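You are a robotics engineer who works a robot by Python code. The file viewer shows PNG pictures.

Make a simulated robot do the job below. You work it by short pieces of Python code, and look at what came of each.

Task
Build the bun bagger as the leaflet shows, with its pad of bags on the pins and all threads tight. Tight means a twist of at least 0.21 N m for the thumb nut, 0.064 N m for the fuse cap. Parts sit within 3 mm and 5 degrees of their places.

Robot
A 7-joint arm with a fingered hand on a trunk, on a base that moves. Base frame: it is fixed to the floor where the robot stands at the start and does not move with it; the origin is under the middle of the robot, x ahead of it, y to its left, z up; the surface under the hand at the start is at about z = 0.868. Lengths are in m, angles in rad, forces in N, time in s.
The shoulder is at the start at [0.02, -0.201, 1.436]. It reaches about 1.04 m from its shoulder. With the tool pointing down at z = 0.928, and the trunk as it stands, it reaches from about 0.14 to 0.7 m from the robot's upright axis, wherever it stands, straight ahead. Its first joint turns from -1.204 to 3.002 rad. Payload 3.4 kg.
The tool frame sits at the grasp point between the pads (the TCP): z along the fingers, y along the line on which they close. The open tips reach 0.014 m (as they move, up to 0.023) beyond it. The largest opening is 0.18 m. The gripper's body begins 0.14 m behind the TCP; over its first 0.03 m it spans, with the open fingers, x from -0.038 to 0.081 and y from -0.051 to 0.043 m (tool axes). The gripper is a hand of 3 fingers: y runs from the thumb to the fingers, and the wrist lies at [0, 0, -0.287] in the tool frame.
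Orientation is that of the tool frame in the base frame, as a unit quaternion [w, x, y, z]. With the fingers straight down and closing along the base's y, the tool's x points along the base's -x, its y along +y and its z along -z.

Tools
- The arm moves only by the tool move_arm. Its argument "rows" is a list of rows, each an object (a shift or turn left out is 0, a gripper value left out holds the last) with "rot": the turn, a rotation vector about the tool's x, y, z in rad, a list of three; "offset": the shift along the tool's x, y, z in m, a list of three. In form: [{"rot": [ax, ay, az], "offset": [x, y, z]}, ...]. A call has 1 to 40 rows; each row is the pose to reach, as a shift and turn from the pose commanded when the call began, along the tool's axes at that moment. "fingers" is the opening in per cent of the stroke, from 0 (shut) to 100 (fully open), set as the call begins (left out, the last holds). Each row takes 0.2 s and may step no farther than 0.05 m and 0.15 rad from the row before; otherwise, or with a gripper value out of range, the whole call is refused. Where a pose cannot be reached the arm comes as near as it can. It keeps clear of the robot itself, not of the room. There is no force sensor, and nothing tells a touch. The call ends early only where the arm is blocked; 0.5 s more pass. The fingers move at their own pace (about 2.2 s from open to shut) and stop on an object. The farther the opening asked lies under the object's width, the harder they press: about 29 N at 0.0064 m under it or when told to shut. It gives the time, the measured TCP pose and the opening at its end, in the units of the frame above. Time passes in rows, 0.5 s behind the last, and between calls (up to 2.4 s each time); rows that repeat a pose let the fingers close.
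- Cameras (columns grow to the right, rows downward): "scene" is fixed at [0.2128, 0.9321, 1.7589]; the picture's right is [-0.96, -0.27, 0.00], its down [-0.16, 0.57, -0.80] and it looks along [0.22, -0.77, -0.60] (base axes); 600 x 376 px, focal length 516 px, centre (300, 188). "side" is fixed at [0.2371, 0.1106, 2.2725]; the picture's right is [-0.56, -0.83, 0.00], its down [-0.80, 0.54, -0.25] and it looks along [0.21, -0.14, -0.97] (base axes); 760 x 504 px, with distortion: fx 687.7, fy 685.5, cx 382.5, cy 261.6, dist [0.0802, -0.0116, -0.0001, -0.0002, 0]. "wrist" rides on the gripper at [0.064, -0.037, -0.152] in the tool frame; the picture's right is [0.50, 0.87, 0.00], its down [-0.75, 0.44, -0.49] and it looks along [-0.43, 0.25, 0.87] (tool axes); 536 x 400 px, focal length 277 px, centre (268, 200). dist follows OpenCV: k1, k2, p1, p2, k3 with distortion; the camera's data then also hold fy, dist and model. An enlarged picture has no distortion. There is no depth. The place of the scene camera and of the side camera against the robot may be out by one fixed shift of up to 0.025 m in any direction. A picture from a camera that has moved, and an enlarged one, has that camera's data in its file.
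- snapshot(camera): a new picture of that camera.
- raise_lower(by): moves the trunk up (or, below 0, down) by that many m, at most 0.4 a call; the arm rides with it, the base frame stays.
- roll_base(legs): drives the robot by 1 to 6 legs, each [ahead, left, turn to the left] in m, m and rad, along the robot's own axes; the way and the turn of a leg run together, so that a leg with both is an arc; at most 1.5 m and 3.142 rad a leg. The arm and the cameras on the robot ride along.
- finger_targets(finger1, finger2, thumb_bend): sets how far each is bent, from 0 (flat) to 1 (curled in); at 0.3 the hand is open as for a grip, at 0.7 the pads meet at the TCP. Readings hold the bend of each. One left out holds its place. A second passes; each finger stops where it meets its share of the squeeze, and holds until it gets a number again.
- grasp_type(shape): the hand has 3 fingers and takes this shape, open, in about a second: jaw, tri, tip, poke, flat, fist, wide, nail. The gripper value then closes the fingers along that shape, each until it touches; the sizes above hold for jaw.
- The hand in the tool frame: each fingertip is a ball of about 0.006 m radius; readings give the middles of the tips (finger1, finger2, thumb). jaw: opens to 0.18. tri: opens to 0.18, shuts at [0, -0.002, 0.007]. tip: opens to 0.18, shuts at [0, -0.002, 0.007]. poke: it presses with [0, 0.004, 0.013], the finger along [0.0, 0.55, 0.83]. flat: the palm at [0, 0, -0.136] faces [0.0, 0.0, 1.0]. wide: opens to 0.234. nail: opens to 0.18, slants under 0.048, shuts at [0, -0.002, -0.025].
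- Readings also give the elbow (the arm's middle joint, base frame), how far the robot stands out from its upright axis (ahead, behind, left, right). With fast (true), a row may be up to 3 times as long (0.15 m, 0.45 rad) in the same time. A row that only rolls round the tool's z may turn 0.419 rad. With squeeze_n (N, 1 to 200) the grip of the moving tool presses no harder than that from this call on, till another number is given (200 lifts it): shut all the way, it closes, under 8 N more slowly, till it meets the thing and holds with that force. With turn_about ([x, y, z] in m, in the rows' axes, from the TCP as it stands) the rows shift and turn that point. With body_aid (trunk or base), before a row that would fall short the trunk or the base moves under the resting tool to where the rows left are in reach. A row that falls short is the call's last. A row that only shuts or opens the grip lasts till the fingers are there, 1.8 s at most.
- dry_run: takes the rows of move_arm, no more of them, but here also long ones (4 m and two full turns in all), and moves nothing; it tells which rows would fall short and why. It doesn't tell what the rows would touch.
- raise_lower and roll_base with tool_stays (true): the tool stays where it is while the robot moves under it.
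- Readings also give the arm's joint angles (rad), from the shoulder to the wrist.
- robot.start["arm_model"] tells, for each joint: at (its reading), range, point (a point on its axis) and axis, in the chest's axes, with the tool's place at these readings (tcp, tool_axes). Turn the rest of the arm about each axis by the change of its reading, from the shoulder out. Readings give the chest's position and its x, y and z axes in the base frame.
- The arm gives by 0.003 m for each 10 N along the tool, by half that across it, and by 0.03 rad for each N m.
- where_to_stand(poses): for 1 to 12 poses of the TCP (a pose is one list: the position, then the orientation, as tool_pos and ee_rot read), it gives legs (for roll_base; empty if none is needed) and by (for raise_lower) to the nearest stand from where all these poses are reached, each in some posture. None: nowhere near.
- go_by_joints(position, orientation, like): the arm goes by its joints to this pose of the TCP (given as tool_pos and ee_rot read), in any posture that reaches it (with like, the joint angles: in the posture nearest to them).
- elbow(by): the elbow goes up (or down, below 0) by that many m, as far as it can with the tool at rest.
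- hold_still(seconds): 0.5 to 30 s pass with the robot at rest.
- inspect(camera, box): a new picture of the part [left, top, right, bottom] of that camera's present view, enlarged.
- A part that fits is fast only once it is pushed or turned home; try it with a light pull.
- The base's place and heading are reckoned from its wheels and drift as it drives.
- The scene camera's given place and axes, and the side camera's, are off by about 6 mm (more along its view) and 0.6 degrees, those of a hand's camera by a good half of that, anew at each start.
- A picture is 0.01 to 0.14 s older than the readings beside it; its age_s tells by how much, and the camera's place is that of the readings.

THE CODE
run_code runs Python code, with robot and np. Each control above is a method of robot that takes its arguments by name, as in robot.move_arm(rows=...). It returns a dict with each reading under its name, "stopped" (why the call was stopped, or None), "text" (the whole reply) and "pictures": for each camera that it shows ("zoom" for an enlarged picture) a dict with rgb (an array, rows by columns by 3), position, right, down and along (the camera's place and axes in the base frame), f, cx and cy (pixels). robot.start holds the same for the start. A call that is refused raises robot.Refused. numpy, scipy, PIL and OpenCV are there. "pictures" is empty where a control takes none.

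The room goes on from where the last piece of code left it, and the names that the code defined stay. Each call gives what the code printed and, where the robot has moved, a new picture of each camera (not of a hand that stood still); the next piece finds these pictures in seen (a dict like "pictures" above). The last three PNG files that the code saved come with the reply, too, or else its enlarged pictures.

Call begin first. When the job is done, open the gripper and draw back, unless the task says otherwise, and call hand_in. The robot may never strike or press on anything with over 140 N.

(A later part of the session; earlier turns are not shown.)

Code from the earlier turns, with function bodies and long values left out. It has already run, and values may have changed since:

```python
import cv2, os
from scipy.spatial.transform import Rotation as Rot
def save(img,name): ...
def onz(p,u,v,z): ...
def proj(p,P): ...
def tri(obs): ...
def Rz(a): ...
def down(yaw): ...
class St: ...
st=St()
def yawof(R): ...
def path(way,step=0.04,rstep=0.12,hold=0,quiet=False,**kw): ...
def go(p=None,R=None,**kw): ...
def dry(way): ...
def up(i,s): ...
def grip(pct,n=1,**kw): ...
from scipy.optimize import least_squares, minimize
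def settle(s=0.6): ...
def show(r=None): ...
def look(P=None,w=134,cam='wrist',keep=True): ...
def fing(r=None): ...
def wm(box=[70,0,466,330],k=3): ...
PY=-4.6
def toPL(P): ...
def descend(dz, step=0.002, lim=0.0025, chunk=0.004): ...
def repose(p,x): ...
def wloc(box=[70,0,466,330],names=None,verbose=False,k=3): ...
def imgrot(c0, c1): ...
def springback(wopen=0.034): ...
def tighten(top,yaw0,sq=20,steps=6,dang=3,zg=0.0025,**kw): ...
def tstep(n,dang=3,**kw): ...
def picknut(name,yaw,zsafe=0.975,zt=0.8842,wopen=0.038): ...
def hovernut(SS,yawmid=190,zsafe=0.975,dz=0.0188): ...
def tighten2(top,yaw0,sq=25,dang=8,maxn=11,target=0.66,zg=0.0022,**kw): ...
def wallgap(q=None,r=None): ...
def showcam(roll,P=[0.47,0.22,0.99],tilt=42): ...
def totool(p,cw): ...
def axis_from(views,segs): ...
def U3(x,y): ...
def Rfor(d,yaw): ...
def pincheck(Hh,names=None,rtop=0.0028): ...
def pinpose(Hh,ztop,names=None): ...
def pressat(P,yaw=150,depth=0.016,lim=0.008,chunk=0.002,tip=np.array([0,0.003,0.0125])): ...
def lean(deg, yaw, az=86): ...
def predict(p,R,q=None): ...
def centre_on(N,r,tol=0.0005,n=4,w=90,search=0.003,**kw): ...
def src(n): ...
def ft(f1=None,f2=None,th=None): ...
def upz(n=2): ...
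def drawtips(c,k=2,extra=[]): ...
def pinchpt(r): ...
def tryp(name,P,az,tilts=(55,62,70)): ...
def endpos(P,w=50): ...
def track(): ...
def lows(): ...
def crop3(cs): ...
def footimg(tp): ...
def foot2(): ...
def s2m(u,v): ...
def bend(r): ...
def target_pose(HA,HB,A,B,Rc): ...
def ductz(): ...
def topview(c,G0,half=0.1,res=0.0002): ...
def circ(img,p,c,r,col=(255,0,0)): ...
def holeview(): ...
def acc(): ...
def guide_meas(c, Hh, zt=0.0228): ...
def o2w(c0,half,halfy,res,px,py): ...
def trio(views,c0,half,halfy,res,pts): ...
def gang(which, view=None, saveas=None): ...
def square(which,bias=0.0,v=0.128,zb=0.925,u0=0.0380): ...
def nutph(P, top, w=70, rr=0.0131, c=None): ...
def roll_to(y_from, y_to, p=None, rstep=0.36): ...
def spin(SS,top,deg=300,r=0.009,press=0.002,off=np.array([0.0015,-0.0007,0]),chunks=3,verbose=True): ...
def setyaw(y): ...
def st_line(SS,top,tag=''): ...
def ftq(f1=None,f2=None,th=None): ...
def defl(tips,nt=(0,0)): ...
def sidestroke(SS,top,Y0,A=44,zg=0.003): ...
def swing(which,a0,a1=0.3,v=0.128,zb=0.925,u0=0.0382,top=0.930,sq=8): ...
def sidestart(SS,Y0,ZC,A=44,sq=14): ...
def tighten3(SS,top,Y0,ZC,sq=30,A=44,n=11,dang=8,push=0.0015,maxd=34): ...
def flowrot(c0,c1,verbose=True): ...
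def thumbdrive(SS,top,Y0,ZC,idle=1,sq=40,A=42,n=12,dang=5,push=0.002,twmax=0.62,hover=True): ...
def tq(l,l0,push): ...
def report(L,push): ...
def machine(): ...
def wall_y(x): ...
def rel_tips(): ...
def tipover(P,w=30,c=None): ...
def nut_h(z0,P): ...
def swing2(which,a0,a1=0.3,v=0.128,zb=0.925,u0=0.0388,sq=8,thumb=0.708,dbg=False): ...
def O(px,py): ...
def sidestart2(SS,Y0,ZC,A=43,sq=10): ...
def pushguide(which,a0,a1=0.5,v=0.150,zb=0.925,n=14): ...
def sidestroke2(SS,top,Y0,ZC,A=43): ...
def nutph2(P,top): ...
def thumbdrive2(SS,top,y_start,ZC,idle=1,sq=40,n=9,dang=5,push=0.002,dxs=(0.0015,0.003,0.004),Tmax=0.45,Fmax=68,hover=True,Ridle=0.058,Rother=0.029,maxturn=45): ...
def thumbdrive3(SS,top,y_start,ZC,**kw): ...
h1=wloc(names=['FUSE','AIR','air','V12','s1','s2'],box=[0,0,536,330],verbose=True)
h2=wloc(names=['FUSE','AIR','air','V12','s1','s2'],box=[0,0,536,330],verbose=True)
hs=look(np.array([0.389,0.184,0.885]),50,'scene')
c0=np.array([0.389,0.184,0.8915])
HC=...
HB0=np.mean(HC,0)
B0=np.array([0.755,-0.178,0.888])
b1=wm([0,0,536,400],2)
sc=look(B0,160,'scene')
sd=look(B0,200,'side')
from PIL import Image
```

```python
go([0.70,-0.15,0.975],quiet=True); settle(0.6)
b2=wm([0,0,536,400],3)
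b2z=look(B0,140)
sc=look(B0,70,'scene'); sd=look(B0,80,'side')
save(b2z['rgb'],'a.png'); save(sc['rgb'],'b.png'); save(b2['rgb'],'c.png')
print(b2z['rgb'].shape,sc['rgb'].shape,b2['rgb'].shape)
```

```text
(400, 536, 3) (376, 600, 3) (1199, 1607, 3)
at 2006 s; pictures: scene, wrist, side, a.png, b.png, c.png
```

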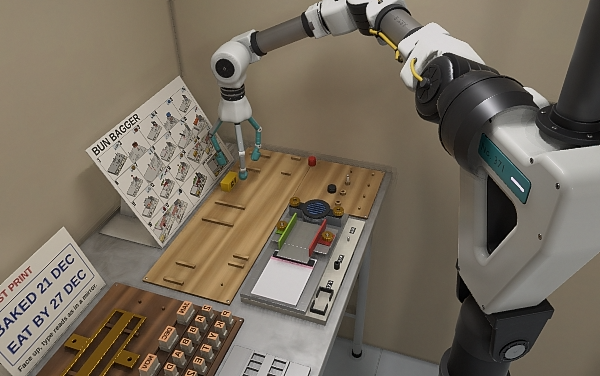

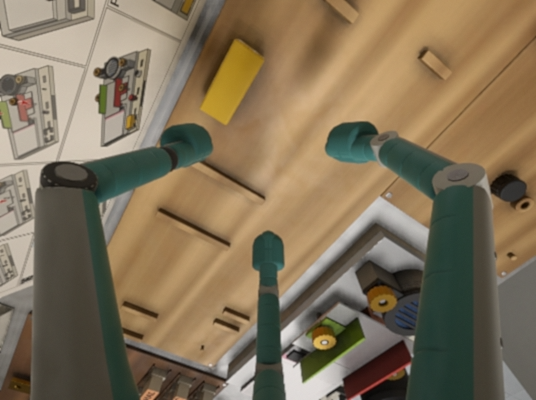

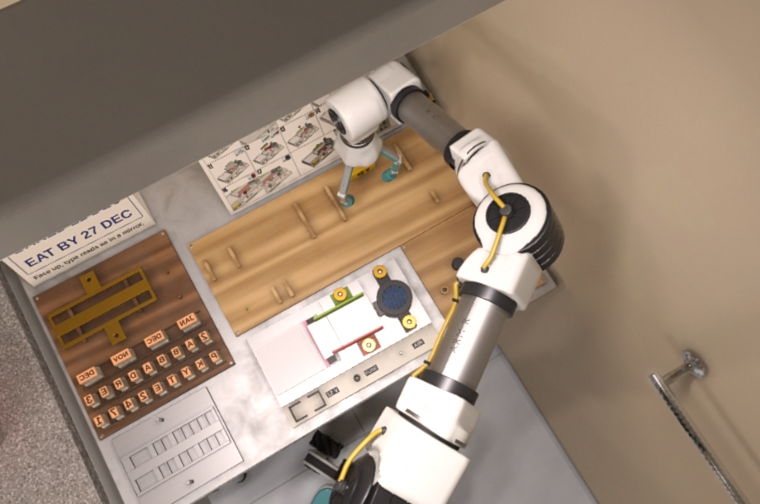

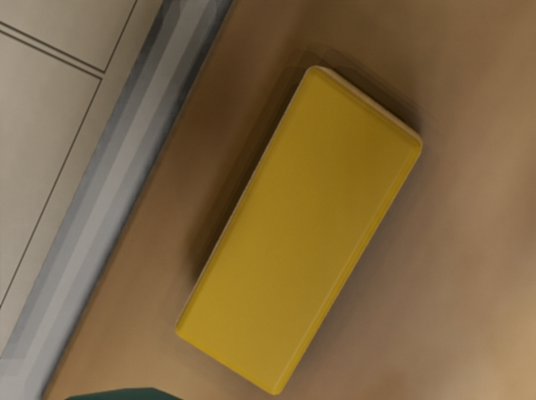

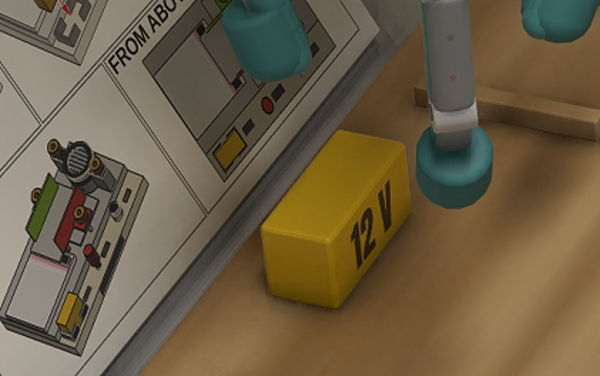

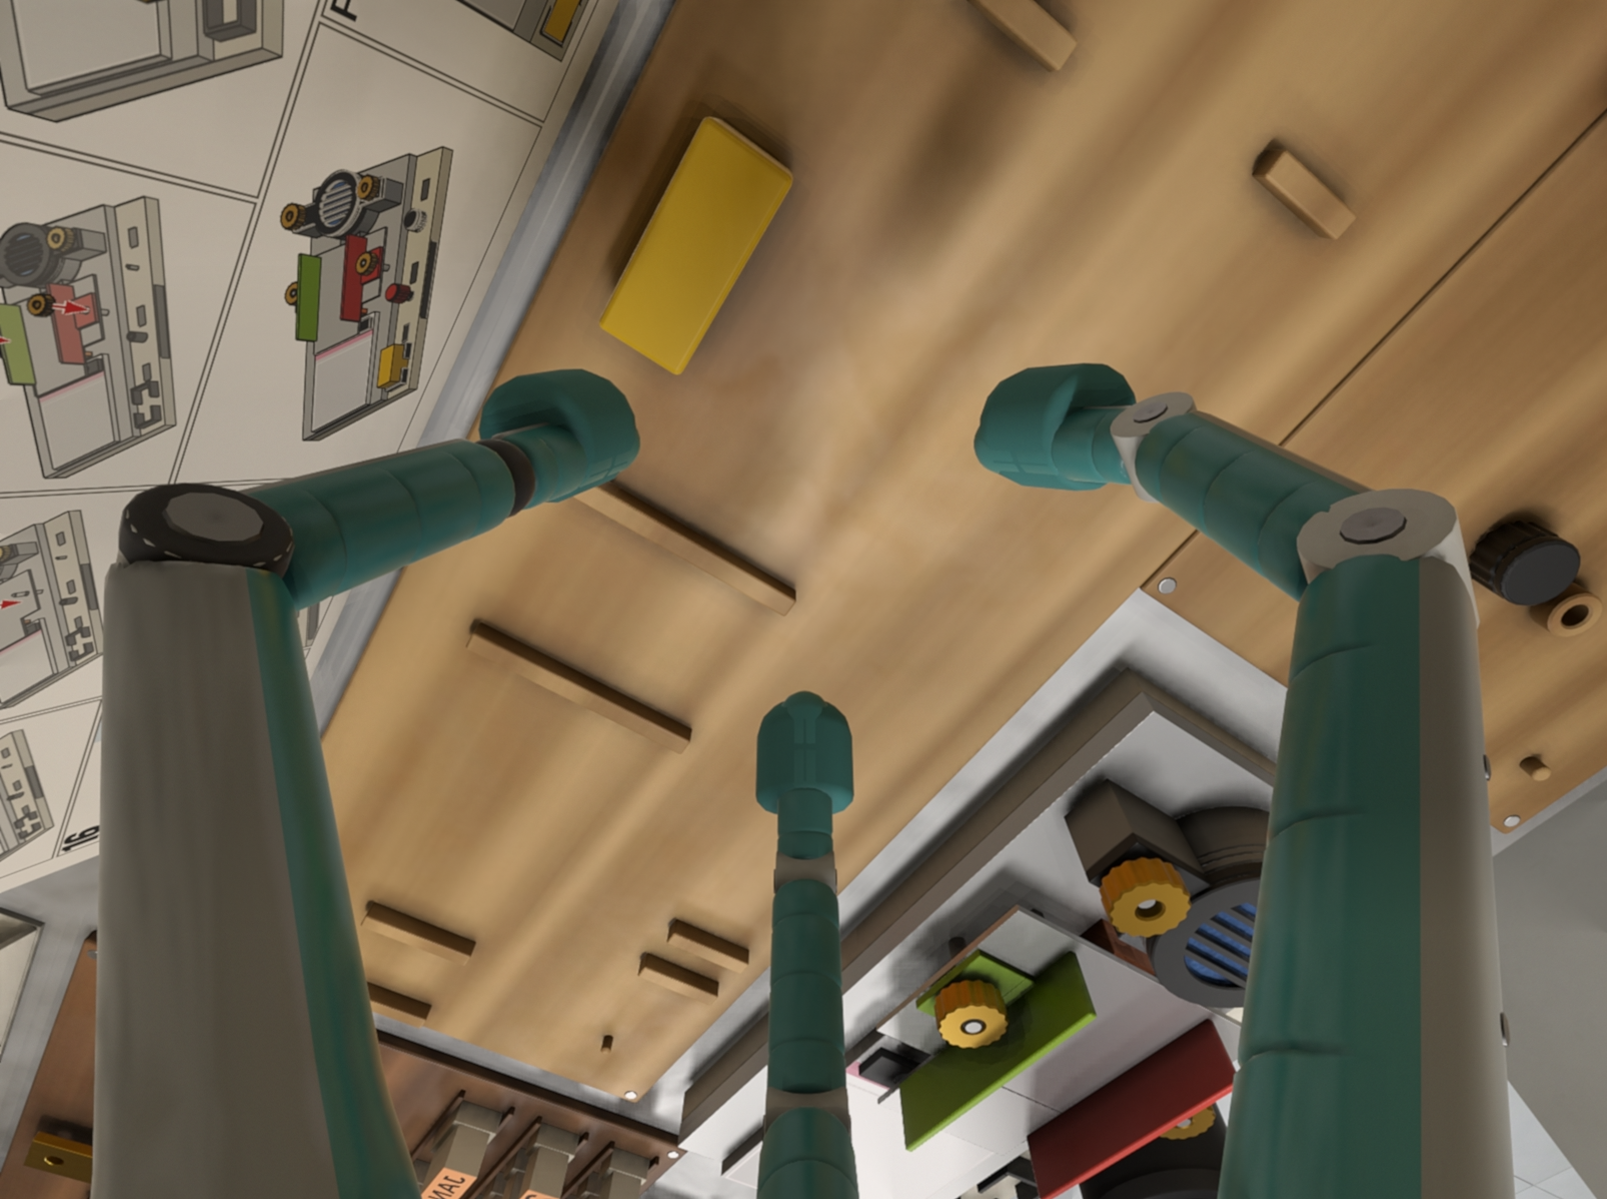

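```python
cw_=[(313,64),(424,143),(277,395),(176,332)]
cs_=[(338,129),(406,143),(333,240),(260,228)]
BC=[]
for a,b in zip(cw_,cs_):
    X,e=tri([(b2z,*a),(sc,*b)]); BC.append(X); print(np.round(X,4),e)
BC=np.array(BC); print(BC.mean(0), np.linalg.norm(BC[0]-BC[3]),np.linalg.norm(BC[1]-BC[2]),np.linalg.norm(BC[0]-BC[1]),np.linalg.norm(BC[2]-BC[3]))
d=(BC[3]+BC[2]-BC[0]-BC[1]); print('yaw',np.degrees(np.arctan2(d[1],d[0]))-90)
print('bottom', onz(sc,337,310,0.868), onz(sc,266,295,0.868))
# leaflet
X,e=tri([(b2z,104,75),(sc,207,215)]);print('leaf bottom line',X,e)
X2,e=tri([(b2,258,200),(sc,104,65)]);print('leaf 2',X2,e)
X3,e=tri([(b2,541,125),(sc,207,215)]);print('leaf 3',X3,e)
X4,e=tri([(b2,323,18),(sc,104,65)]);print('leaf 4',X4,e)
```

```text
[ 0.7605 -0.2076  0.8973] [array([0.3, 0.1]), array([-0.2, -0. ])]
[ 0.7357 -0.2064  0.8967] [array([1.1, 0.1]), array([-0.7,  0.1])]
[ 0.7391 -0.1481  0.8968] [array([2.9, 0.4]), array([-1.9, -0. ])]
[ 0.7643 -0.149   0.8963] [array([-1.4, -0.2]), array([0.9, 0.1])]
[ 0.74991042 -0.17776171  0.89676155] 0.05872300914793892 0.05843756551875796 0.0248975488122363 0.02522999466405913
yaw -3.559650877983131
bottom [ 0.73979779 -0.14785772  0.868     ] [ 0.76584369 -0.14954042  0.868     ]
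leaf bottom line [ 0.80080211 -0.18297352  0.87099529] [array([-1. , -0.2]), array([0.6, 0.1])]
leaf 2 [ 0.82009653 -0.15468263  0.95010861] [array([26.6,  7.2]), array([-12.2,  -5.9])]
leaf 3 [ 0.80090862 -0.18257212  0.87132774] [array([0.4, 0.1]), array([-0.3, -0.1])]
leaf 4 [ 0.83275507 -0.18537009  0.92552901] [array([-0.6, -0.2]), array([0.3, 0.1])]
at 2006 s; pictures: none, as the robot has not moved
```

```python
Bc=BC.mean(0); by=-3.6
print(st.r['fingertips'], st.r['joints'] if 'joints' in st.r else st.r.keys())
go([0.72,-0.18,0.975],quiet=True)
roll_to(90,by)
Rb=down(by); 
Tb=Bc-0.013*Rb[:,1]+[0,0,0.002]-np.array([0.001,0.0005,0])
go(Tb+[0,0,0.04],Rb,quiet=True,fingers=35); settle(0.8); show(); fing()
c=wm([0,0,536,400],2); save(c['rgb'],'a.png')
o=topview(c,Bc,0.06,0.0002); save(o,'b.png')
```

```text
[[0.0397, 0.0234, 0.007], [-0.0403, 0.0229, 0.0067], [0.0001, -0.0458, 0.0072]] dict_keys(['stopped', 'text', 'clock', 'tool_pos', 'ee_rot', 'width', 'shape', 'bend', 'fingertips', 'joint angles', 'elbow', 'trunk travel left (down, up)', 'robot x, y, heading', 'stands out', 'chest position', 'chest axes', 'pictures'])
t 2010.4 p [ 0.7484 -0.1888  0.9412] yaw 356.3 z [ 0.     0.002 -1.   ] w 0.0629 err [0.3 2.4 2.4] rerr [ 0.11 -0.   -0.07] q [ 0.48  1.44 -0.76  0.88 -1.48  1.27  1.47] elb [ 0.4  -0.16  1.34] 
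w 0.0629 bend [0.56, 0.56, 0.56] tips [[0.0334, 0.0193, 0.0073], [-0.0317, 0.0184, 0.0071], [-0.0001, -0.0371, 0.0065]]
at 2010 s; pictures: scene, wrist, side, a.png, b.png
```

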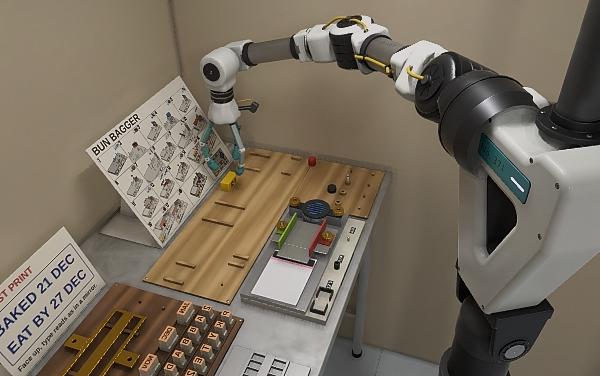

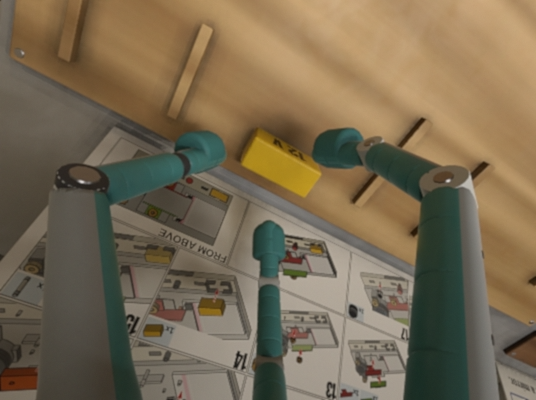

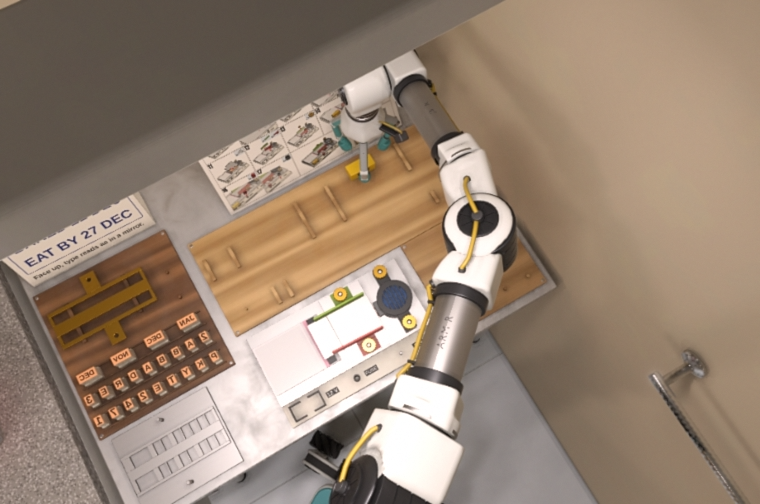

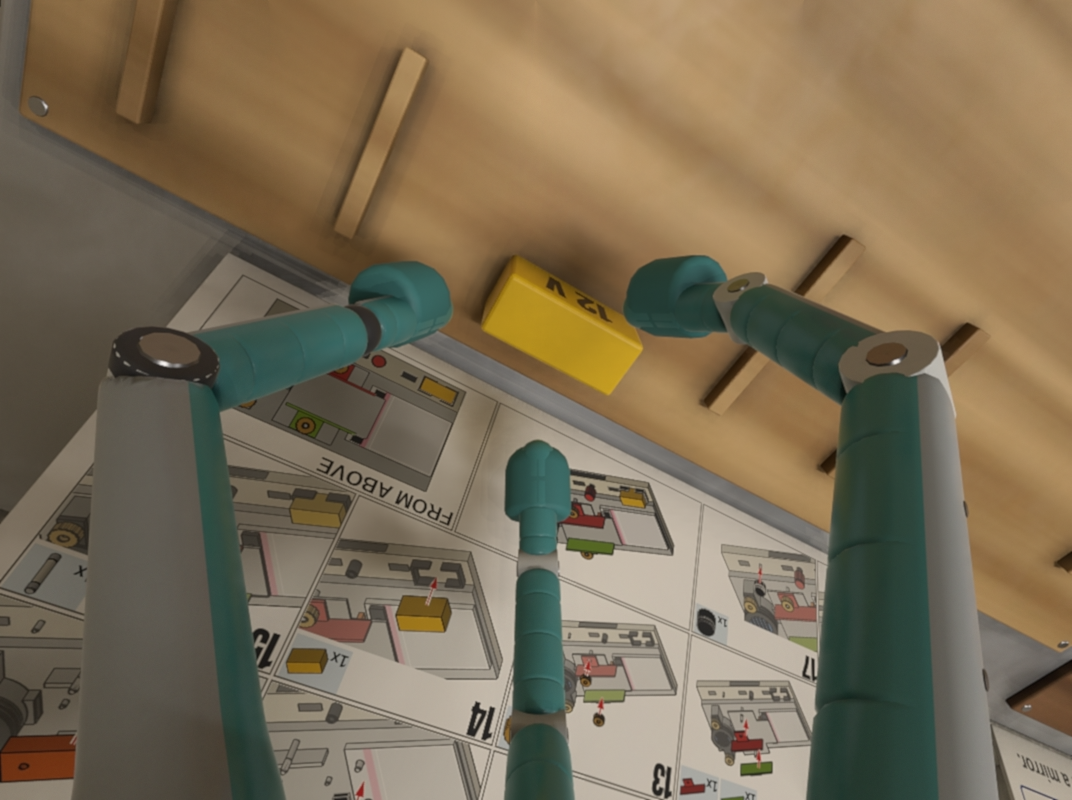

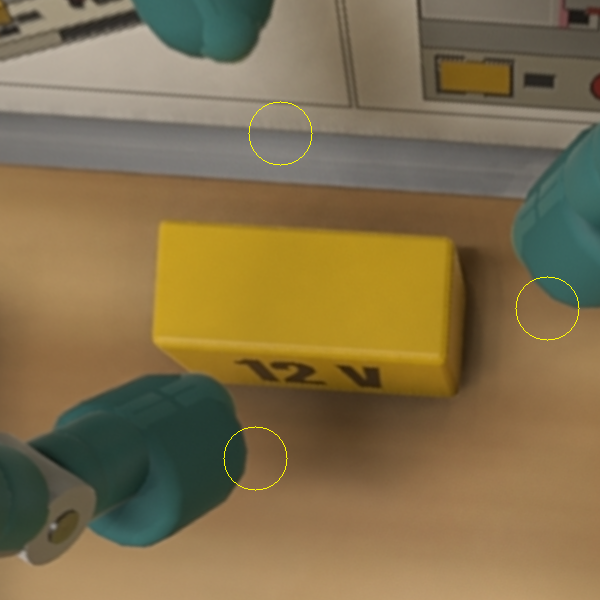

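```python
Tb=Tb+[0.0007,0,0]
grip(30,1); 
go(Tb+[0,0,0.015],step=0.02,quiet=True); settle(0.5); print(upz()*1000)
go(Tb,step=0.01,quiet=True); settle(0.5); print(upz()*1000); fing()
c=wm([0,0,536,400],2); o=topview(c,Bc,0.06,0.0002); save(o,'b.png')
save(look(Bc,110,'scene')['rgb'],'a.png')
```

```text
[0.68721409 0.58440534 2.13968412]
[-0.52920486  0.56074943  1.37170975]
w 0.0533 bend [0.58, 0.58, 0.58] tips [[0.0279, 0.016, 0.0071], [-0.029, 0.0175, 0.0068], [0.0007, -0.0327, 0.0069]]
at 2015 s; pictures: scene, wrist, side, b.png, a.png
```

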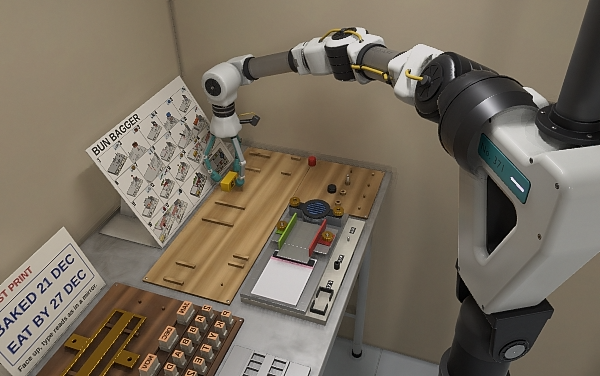

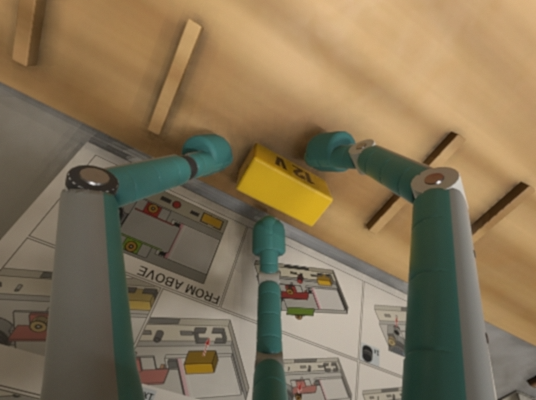

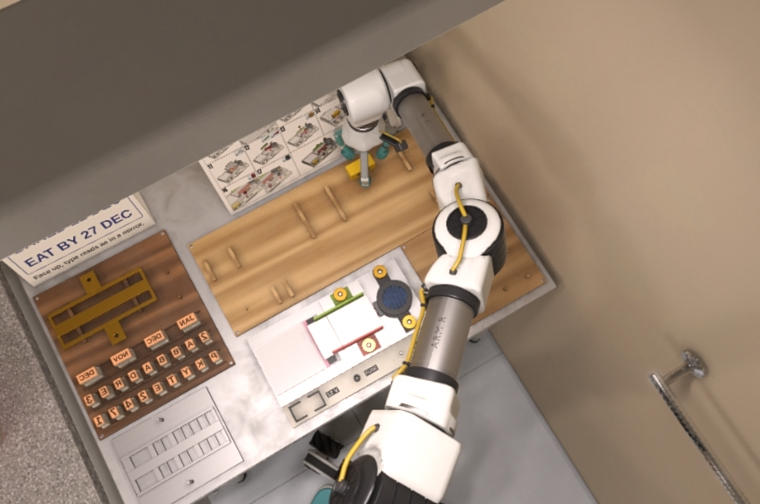

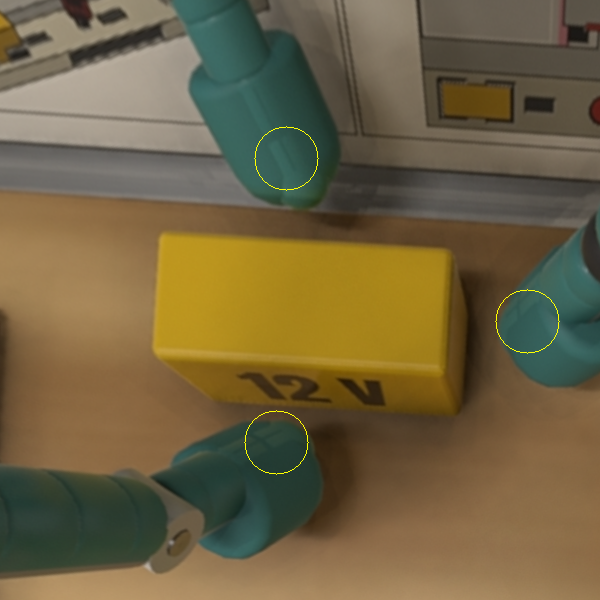

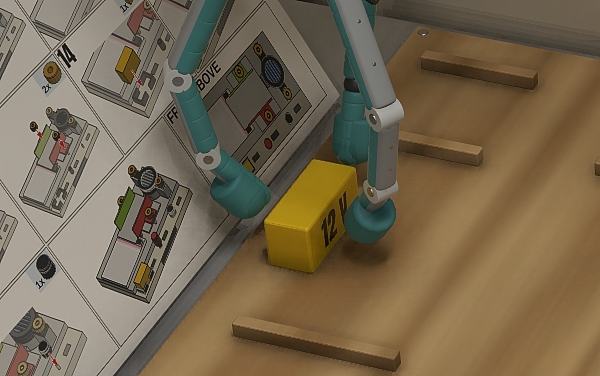

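```python
go(st.p+[0,0,-0.001],quiet=True)
grip(0,2,squeeze_n=10); settle(0.6); fing()
go(st.p+[0,0,0.02],step=0.008,quiet=True); settle(0.6); fing()
c=wm([130,80,410,290],3); save(c['rgb'],'b.png')
cs=look(Bc+[0,0,0.02],80,'scene'); save(cs['rgb'],'a.png')
```

```text
w 0.028 bend [0.65, 0.64, 0.64] tips [[0.0155, 0.0091, 0.007], [-0.0187, 0.0099, 0.0068], [-0.0003, -0.0184, 0.0057]]
w 0.0264 bend [0.65, 0.64, 0.64] tips [[0.0163, 0.0098, 0.0075], [-0.0176, 0.0113, 0.007], [0.0003, -0.0173, 0.0068]]
at 2019 s; pictures: scene, wrist, side, b.png, a.png
```

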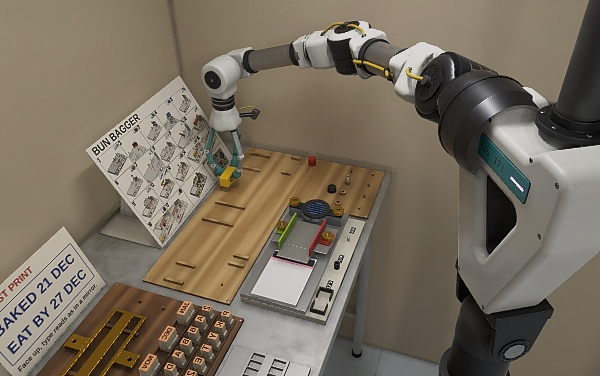

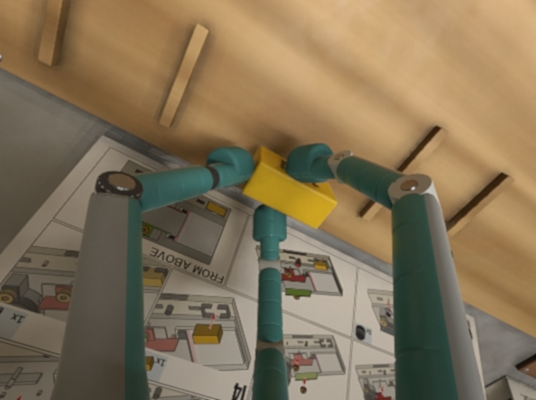

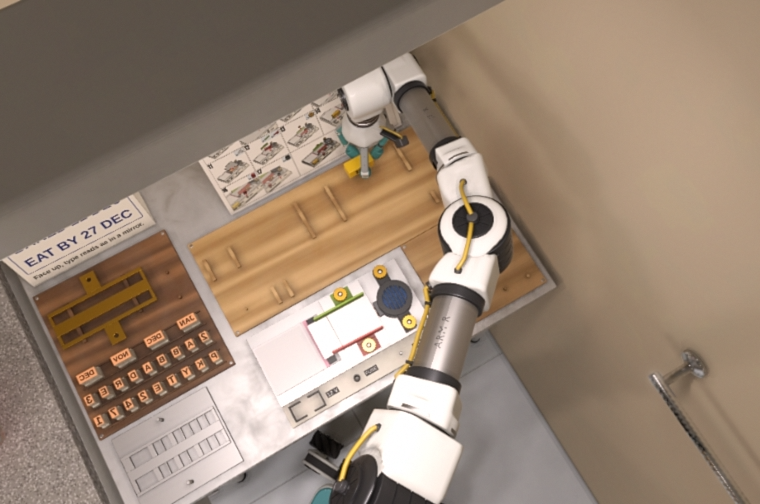

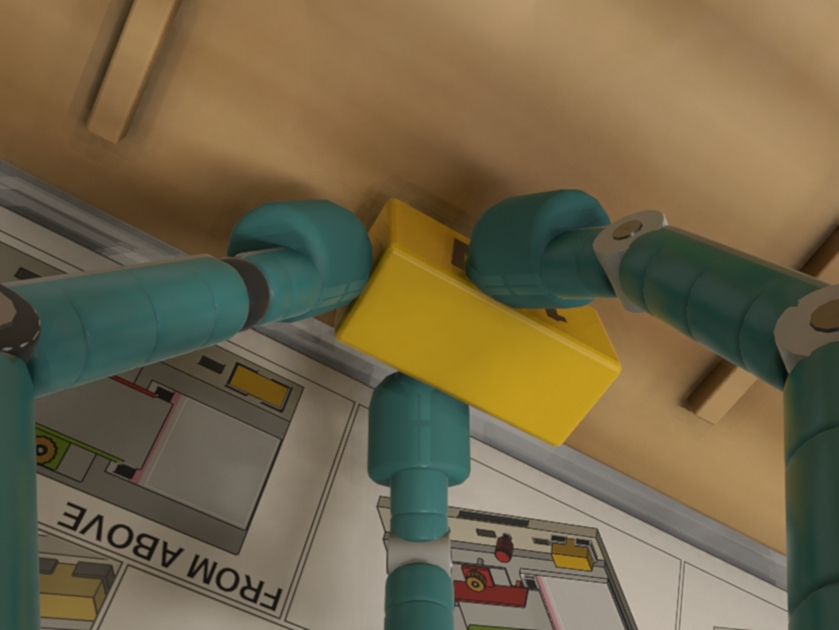

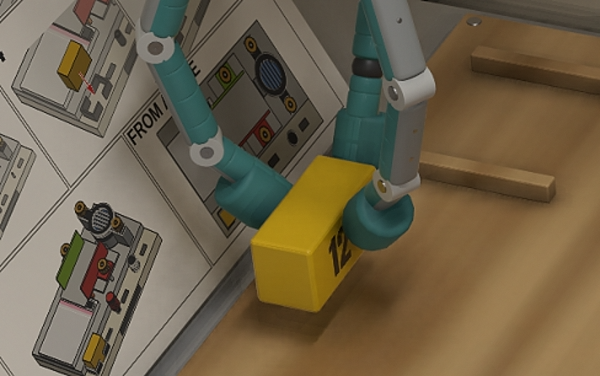

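```python
BD=np.array([0.0125,0.02925,0.0144])
def boxfit(obs,P0,R0):
    def res(x):
        R=Rot.from_rotvec(x[3:]).as_matrix()@R0; P=P0+x[:3]
        return np.concatenate([proj(v,P+R@(BD*np.array(s)))[0]-np.array(uv) for v,s,uv in obs])
    s=least_squares(res,np.zeros(6),x_scale=[.001]*3+[.02]*3); x=s.x
    R=Rot.from_rotvec(x[3:]).as_matrix()@R0
    print('box',np.round(P0+x[:3],4),'rotvec',np.round(np.degrees(Rot.from_matrix(R).as_rotvec()),2),'res',np.round(s.fun,1))
    return P0+x[:3],R
Pb,Rbb=boxfit([(c,(-1,-1,1),(393,247)),(c,(1,-1,1),(335,339)),(c,(1,1,1),(559,448)),(c,(-1,1,1),(624,365)),(c,(-1,-1,-1),(393,196)),
 (cs,(1,1,1),(249,243)),(cs,(-1,1,1),(314,254)),(cs,(1,-1,1),(318,154)),(cs,(-1,1,-1),(316,314)),(cs,(1,1,-1),(258,302))],Bc+[0,0.005,0.005],Rz(by))
print('in tool',np.round(c['tR'].T@(Pb-c['tp'])*1000,1), np.round((Pb-st.p)*1000,1))
settle(2); fing()
```

```text
box [ 0.7501 -0.1748  0.9016] rotvec [-2.03 -0.36 -3.81] res [-0.  -2.9 -0.2  1.2  0.3  0.1  1.1  1.9 -1.9  0.4  1.5 -0.7 -3.6  1.  -0.6  1.2  2.1  0.6  1.  -0.2]
in tool [-0.7 16.3 17.5] [  1.3  16.5 -16.1]
w 0.0265 bend [0.65, 0.64, 0.64] tips [[0.0163, 0.0098, 0.0075], [-0.0166, 0.0122, 0.0068], [-0.0006, -0.0172, 0.006]]
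at 2021 s; pictures: scene, wrist, side
```

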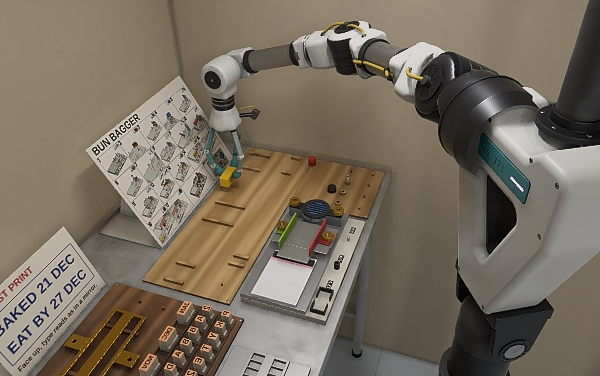

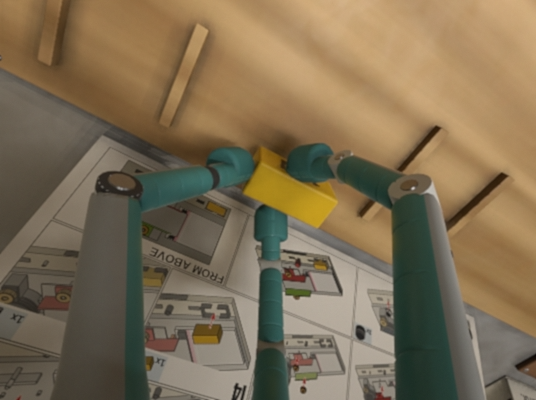

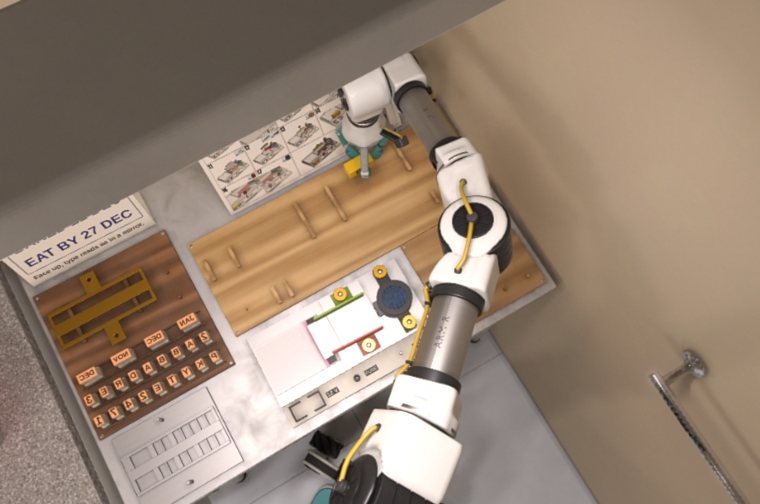

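```python
c2=wm([130,80,410,290],3); save(c2['rgb'],'b.png')
def ymask(c):
    h=cv2.cvtColor(c['rgb'],cv2.COLOR_RGB2HSV); m=((h[...,0]>17)&(h[...,0]<32)&(h[...,1]>195)&(h[...,2]>70)).astype(np.uint8)
    m=cv2.morphologyEx(m,cv2.MORPH_OPEN,np.ones((3,3),np.uint8))
    n,l,s,_=cv2.connectedComponentsWithStats(m); k=1+np.argmax(s[1:,4]); return (l==k).astype(np.uint8)
for cc in (c,c2):
    m=ymask(cc); ys,xs=np.nonzero(m); print(xs.min(),xs.max(),ys.min(),ys.max(),xs.mean(),ys.mean(),m.sum())
print(st.r['clock'])
```

```text
336 617 200 444 465.90533169100826 335.77511877529474 28415
338 619 200 441 467.61634115498106 335.0703245749614 28468
2021.1
at 2021 s; pictures: b.png
```

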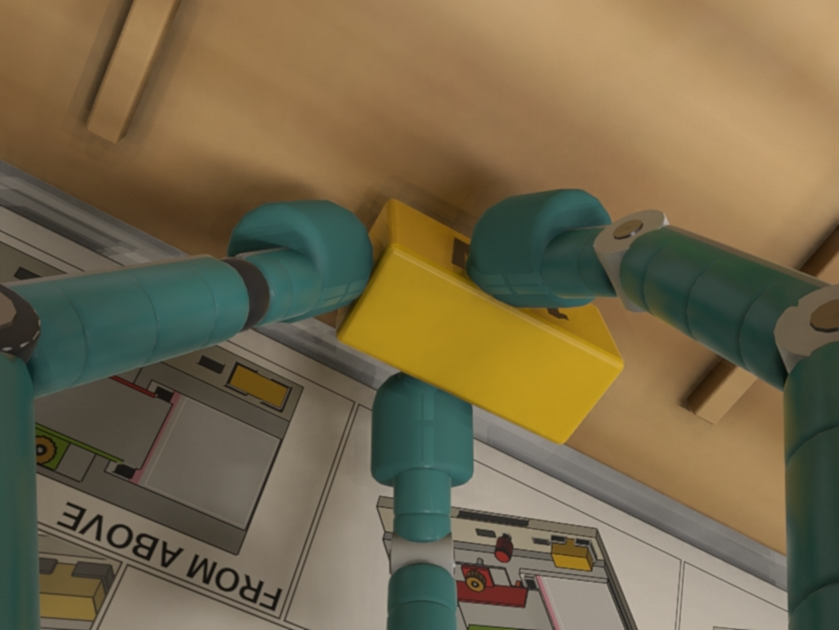

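```python
Rrel=st.R.T@Rbb; prel=st.R.T@(Pb-st.p)
Rh=Rz(PY)@Rrel.T
Hc=np.array([HB0[0],HB0[1],0.8793+0.0144])
Ph=Hc-Rh@prel; print(Ph,yawof(Rh))
dry([(st.p+[-0.02,0,0.075],st.R),([0.60,0.0,0.995],Rh),([Ph[0],Ph[1],0.995],Rh),(Ph,Rh)])
```

```text
[0.38802564 0.16755117 0.90923431] -4.385070805609886
every row is in reach
fingertips at the last pose, as now bent (base frame): [[0.372, 0.18, 0.903], [0.405, 0.18, 0.903], [0.386, 0.152, 0.903]]
at 2021 s; pictures: scene, wrist, side
```

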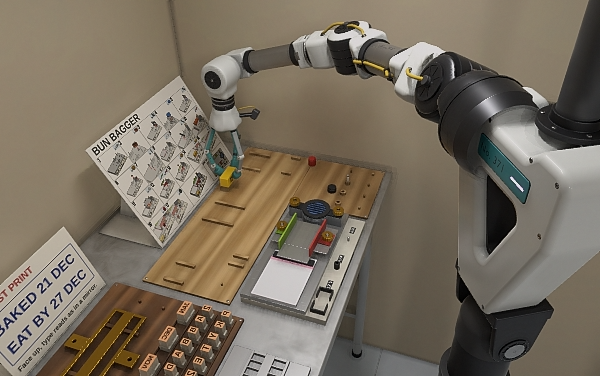

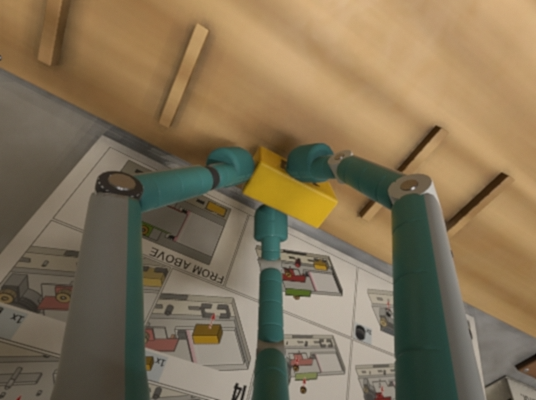

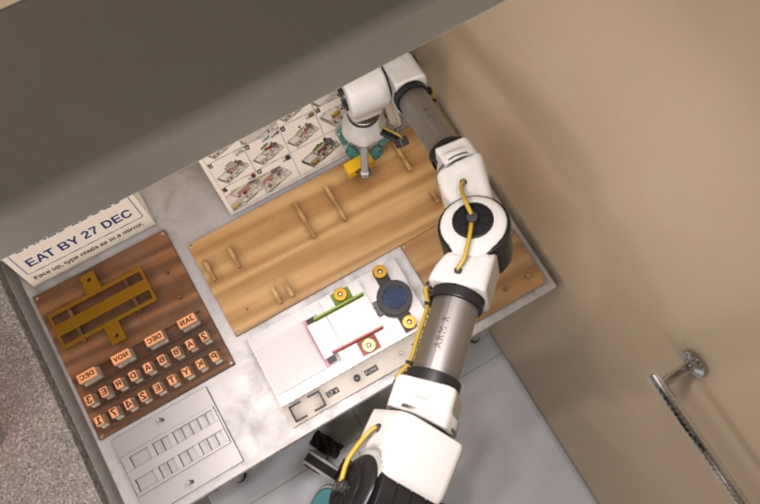

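```python
path([(st.p+[-0.02,0,0.035],st.R),(np.array([0.66,0.168,0.96]),Rh),(np.array([Ph[0],Ph[1],0.965]),Rh),(Ph+[0,0,0.018],Rh)],step=0.035,quiet=True); settle(0.6); show(); fing()
c=wm([130,80,410,290],3); save(c['rgb'],'b.png')
cs=look(Hc+[0,0,0.005],80,'scene'); save(cs['rgb'],'a.png')
m=ymask(c); ys,xs=np.nonzero(m); print(xs.min(),xs.max(),ys.min(),ys.max(),xs.mean(),ys.mean(),m.sum())
```

```text
t 2028.6 p [0.3871 0.1683 0.9279] yaw 355.2 z [-0.006  0.038 -0.999] w 0.0263 err [-0.9  0.7  0.7] rerr [ 0.14  0.12 -0.42] q [-0.51  1.12  0.1   2.44 -2.15  1.56  2.85] elb [ 0.29 -0.18  1.23] 
w 0.0263 bend [0.64, 0.64, 0.65] tips [[0.0158, 0.0106, 0.0058], [-0.0166, 0.0122, 0.0068], [0.0, -0.0172, 0.0072]]
341 621 244 443 478.0071354186755 347.83013846569213 25927
at 2029 s; pictures: scene, wrist, side, b.png, a.png
```

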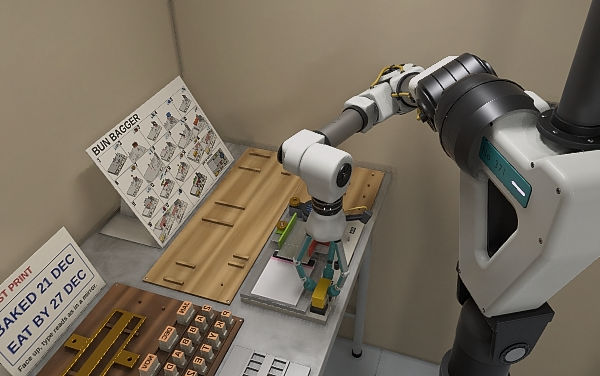

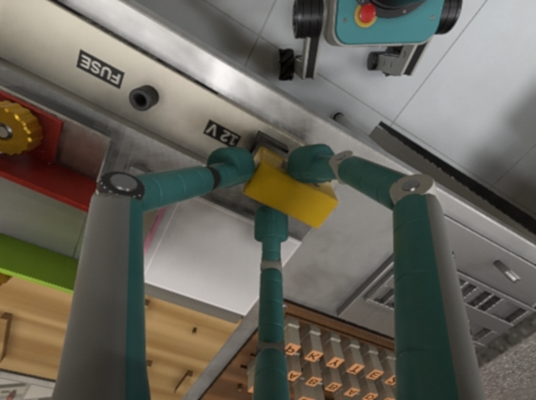

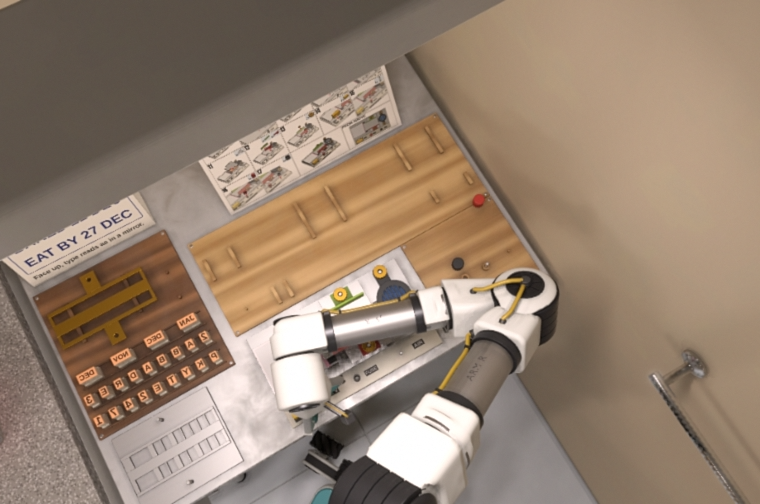

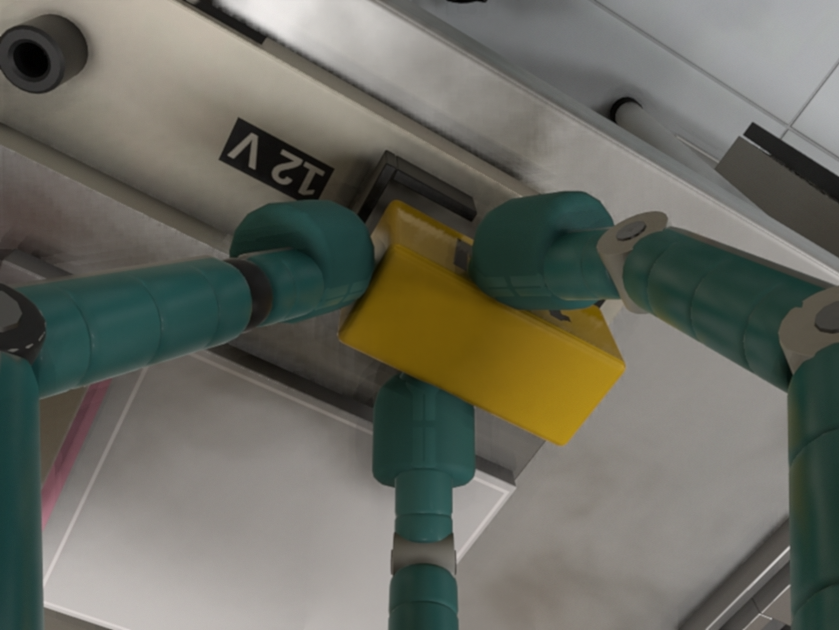

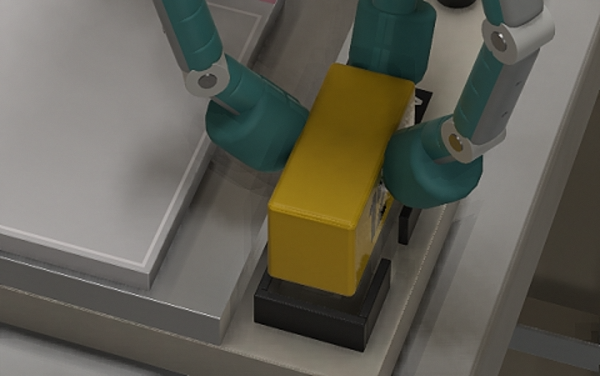

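```python
cl=wloc([0,0,466,330],names=['s2','FUSE','V12'])
c=repose(c,cl['x'])
Pb,Rbb=boxfit([(c,(-1,-1,1),(396,247)),(c,(1,-1,1),(338,338)),(c,(1,1,1),(563,447)),(c,(-1,1,1),(627,368)),(c,(-1,-1,-1),(395,197)),
 (cs,(1,1,1),(267,205)),(cs,(-1,1,1),(355,226)),(cs,(-1,-1,1),(417,80)),(cs,(1,-1,1),(333,62)),(cs,(-1,1,-1),(354,298)),(cs,(1,1,-1),(267,277))],Hc+[0,0,0.018],Rz(PY))
print('off',np.round((Pb-Hc)*1000,1))
def drawrect(v,C,hx,hy,R,col,img,s=1):
    pts=proj(v,np.array([C+R@np.array([a*hx,b*hy,0]) for a,b in[(1,1),(1,-1),(-1,-1),(-1,1)]]))*s
    cv2.polylines(img,[np.round(pts*16).astype(np.int32)],True,col,1,cv2.LINE_AA,4)
H90=np.array([HB0[0],HB0[1],0.890])
for v,n in((cs,'a.png'),(c,'b.png')):
    im=up(np.clip(v['rgb'].astype(float)**0.7*255**0.3,0,255).astype(np.uint8),2); drawrect(v,H90,0.0136,0.0303,Rz(PY),(0,255,0),im,2)
    drawrect(v,np.array([Pb[0],Pb[1],0.89]),0.0125,0.02925,Rbb,(255,0,0),im,2); save(im,n)
```

```text
loc [-0.48 -1.21  0.79] [-0.01  0.   -0.03] ['FUSE', 'V12'] | true tool - cmd [ 0.68 -0.22  1.01] [ 0.14  0.12 -0.32]
box [0.3904 0.1853 0.9105] rotvec [ 0.92  1.46 -4.37] res [-0.9 -1.9  0.4  1.6 -0.2 -0.   1.2 -1.1  1.  -1.   0.2  0.  -2.3  0.4 -1.9  0.9 -0.5 -0.7 -0.9 -0.8  1.9 -1.3]
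off [ 1.   0.7 16.8]
at 2029 s; pictures: a.png, b.png
```

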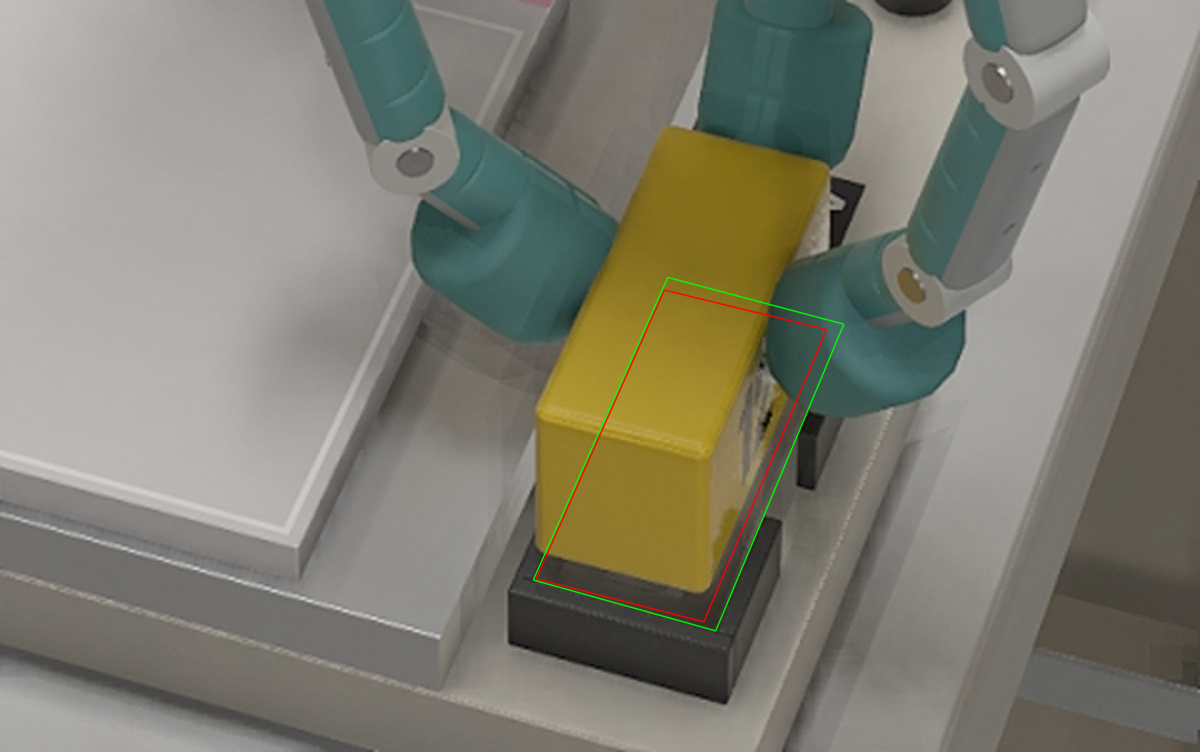

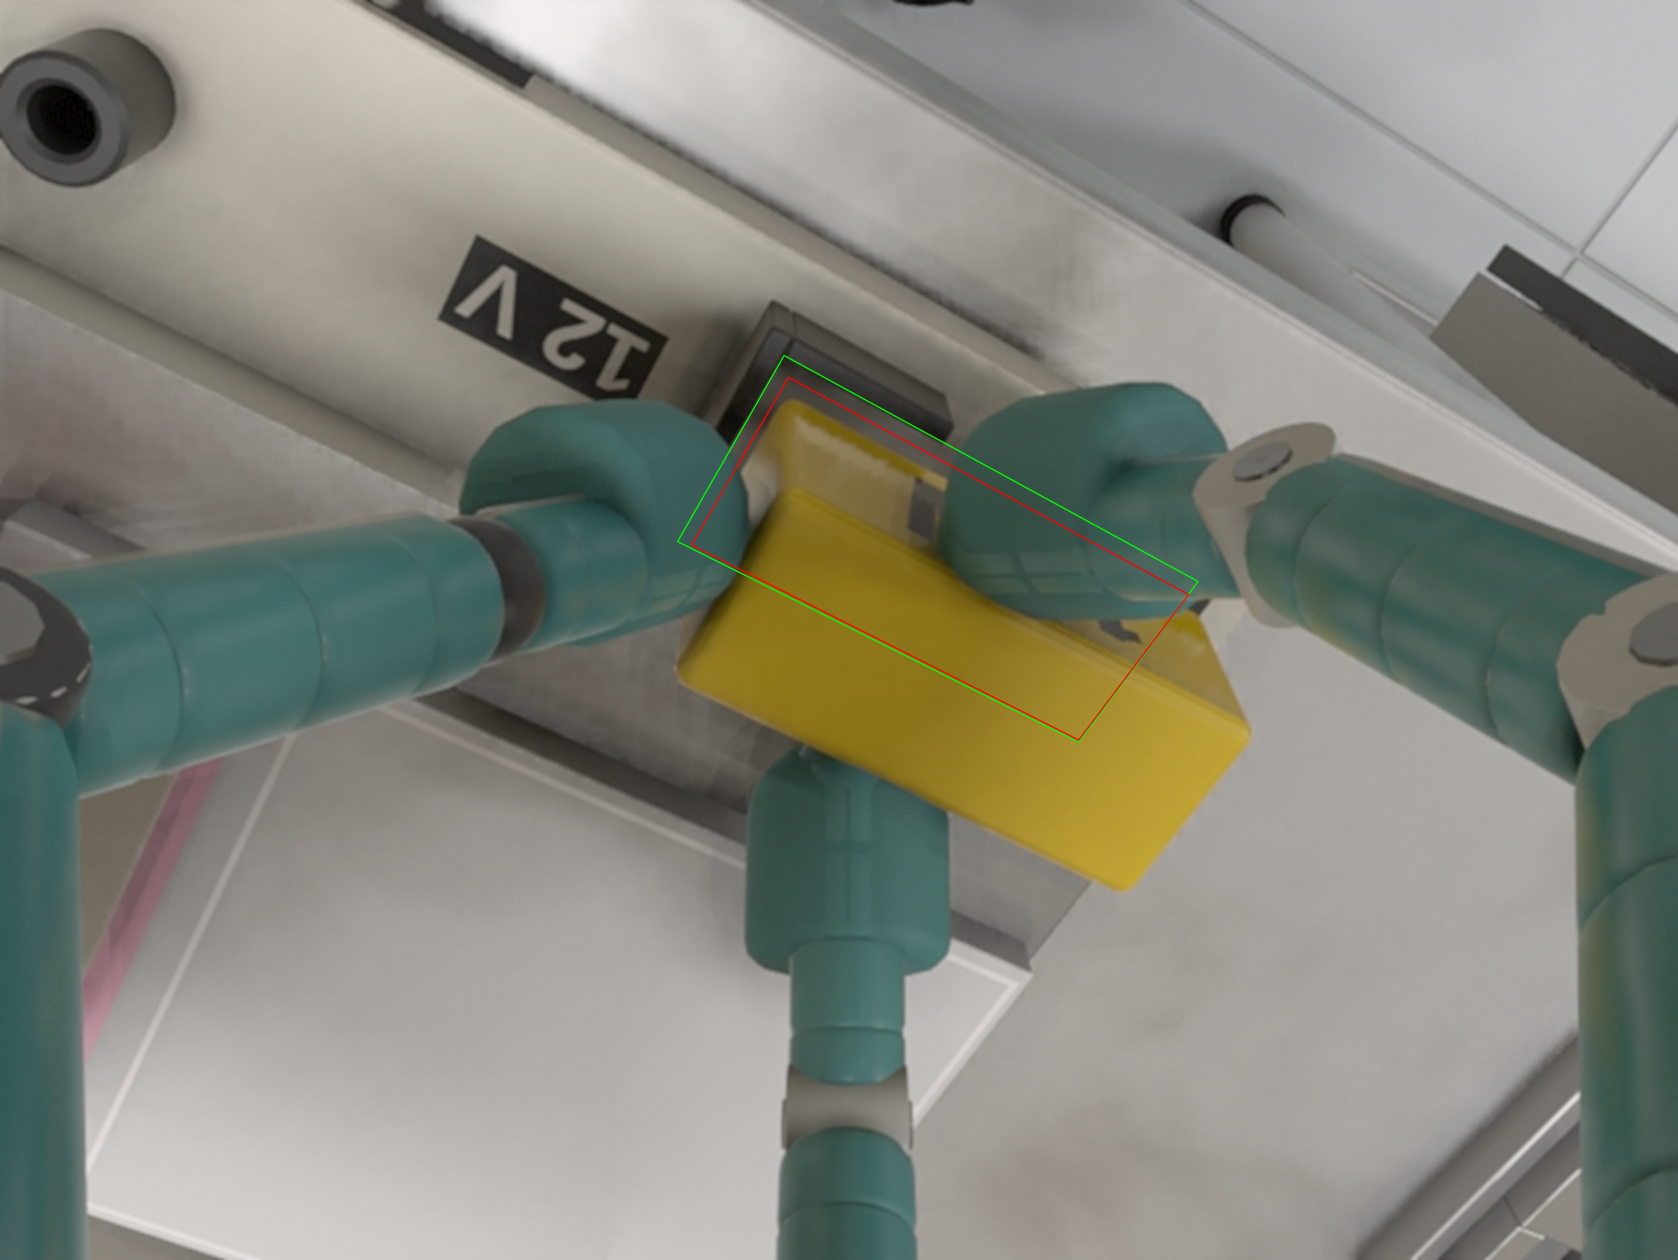

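```python
dR=Rot.from_rotvec(np.radians([-0.8,-1.2,-0.2])).as_matrix()
newp=Hc+[-0.0001,-0.0001,0.0168]+dR@(st.p-Pb)
go(newp+[0,0,-0.004],dR@st.R,step=0.004,quiet=True); settle(0.5)
ims=[look(Hc,60,'scene')['rgb']]
ok=descend(0.006,step=0.0015,lim=0.0028,chunk=0.003)
ims.append(look(Hc,60,'scene')['rgb'])
save(np.vstack(ims),'a.png'); c=wm([130,80,410,290],3); save(c['rgb'],'b.png'); fing()
```

```text
z cmd 0.9204 held up 1.0 mm, xy err [0.6 0.8] rot [-0.24  0.15 -0.17] w 0.0263
  z cmd 0.9174 held up 0.5 mm, xy err [0.5 1. ] rot [-0.01  0.04 -0.15] w 0.0252
w 0.0252 bend [0.66, 0.65, 0.65] tips [[0.0138, 0.0095, 0.0066], [-0.0161, 0.0102, 0.0061], [-0.0004, -0.0131, 0.0047]]
at 2032 s; pictures: scene, wrist, side, a.png, b.png
```

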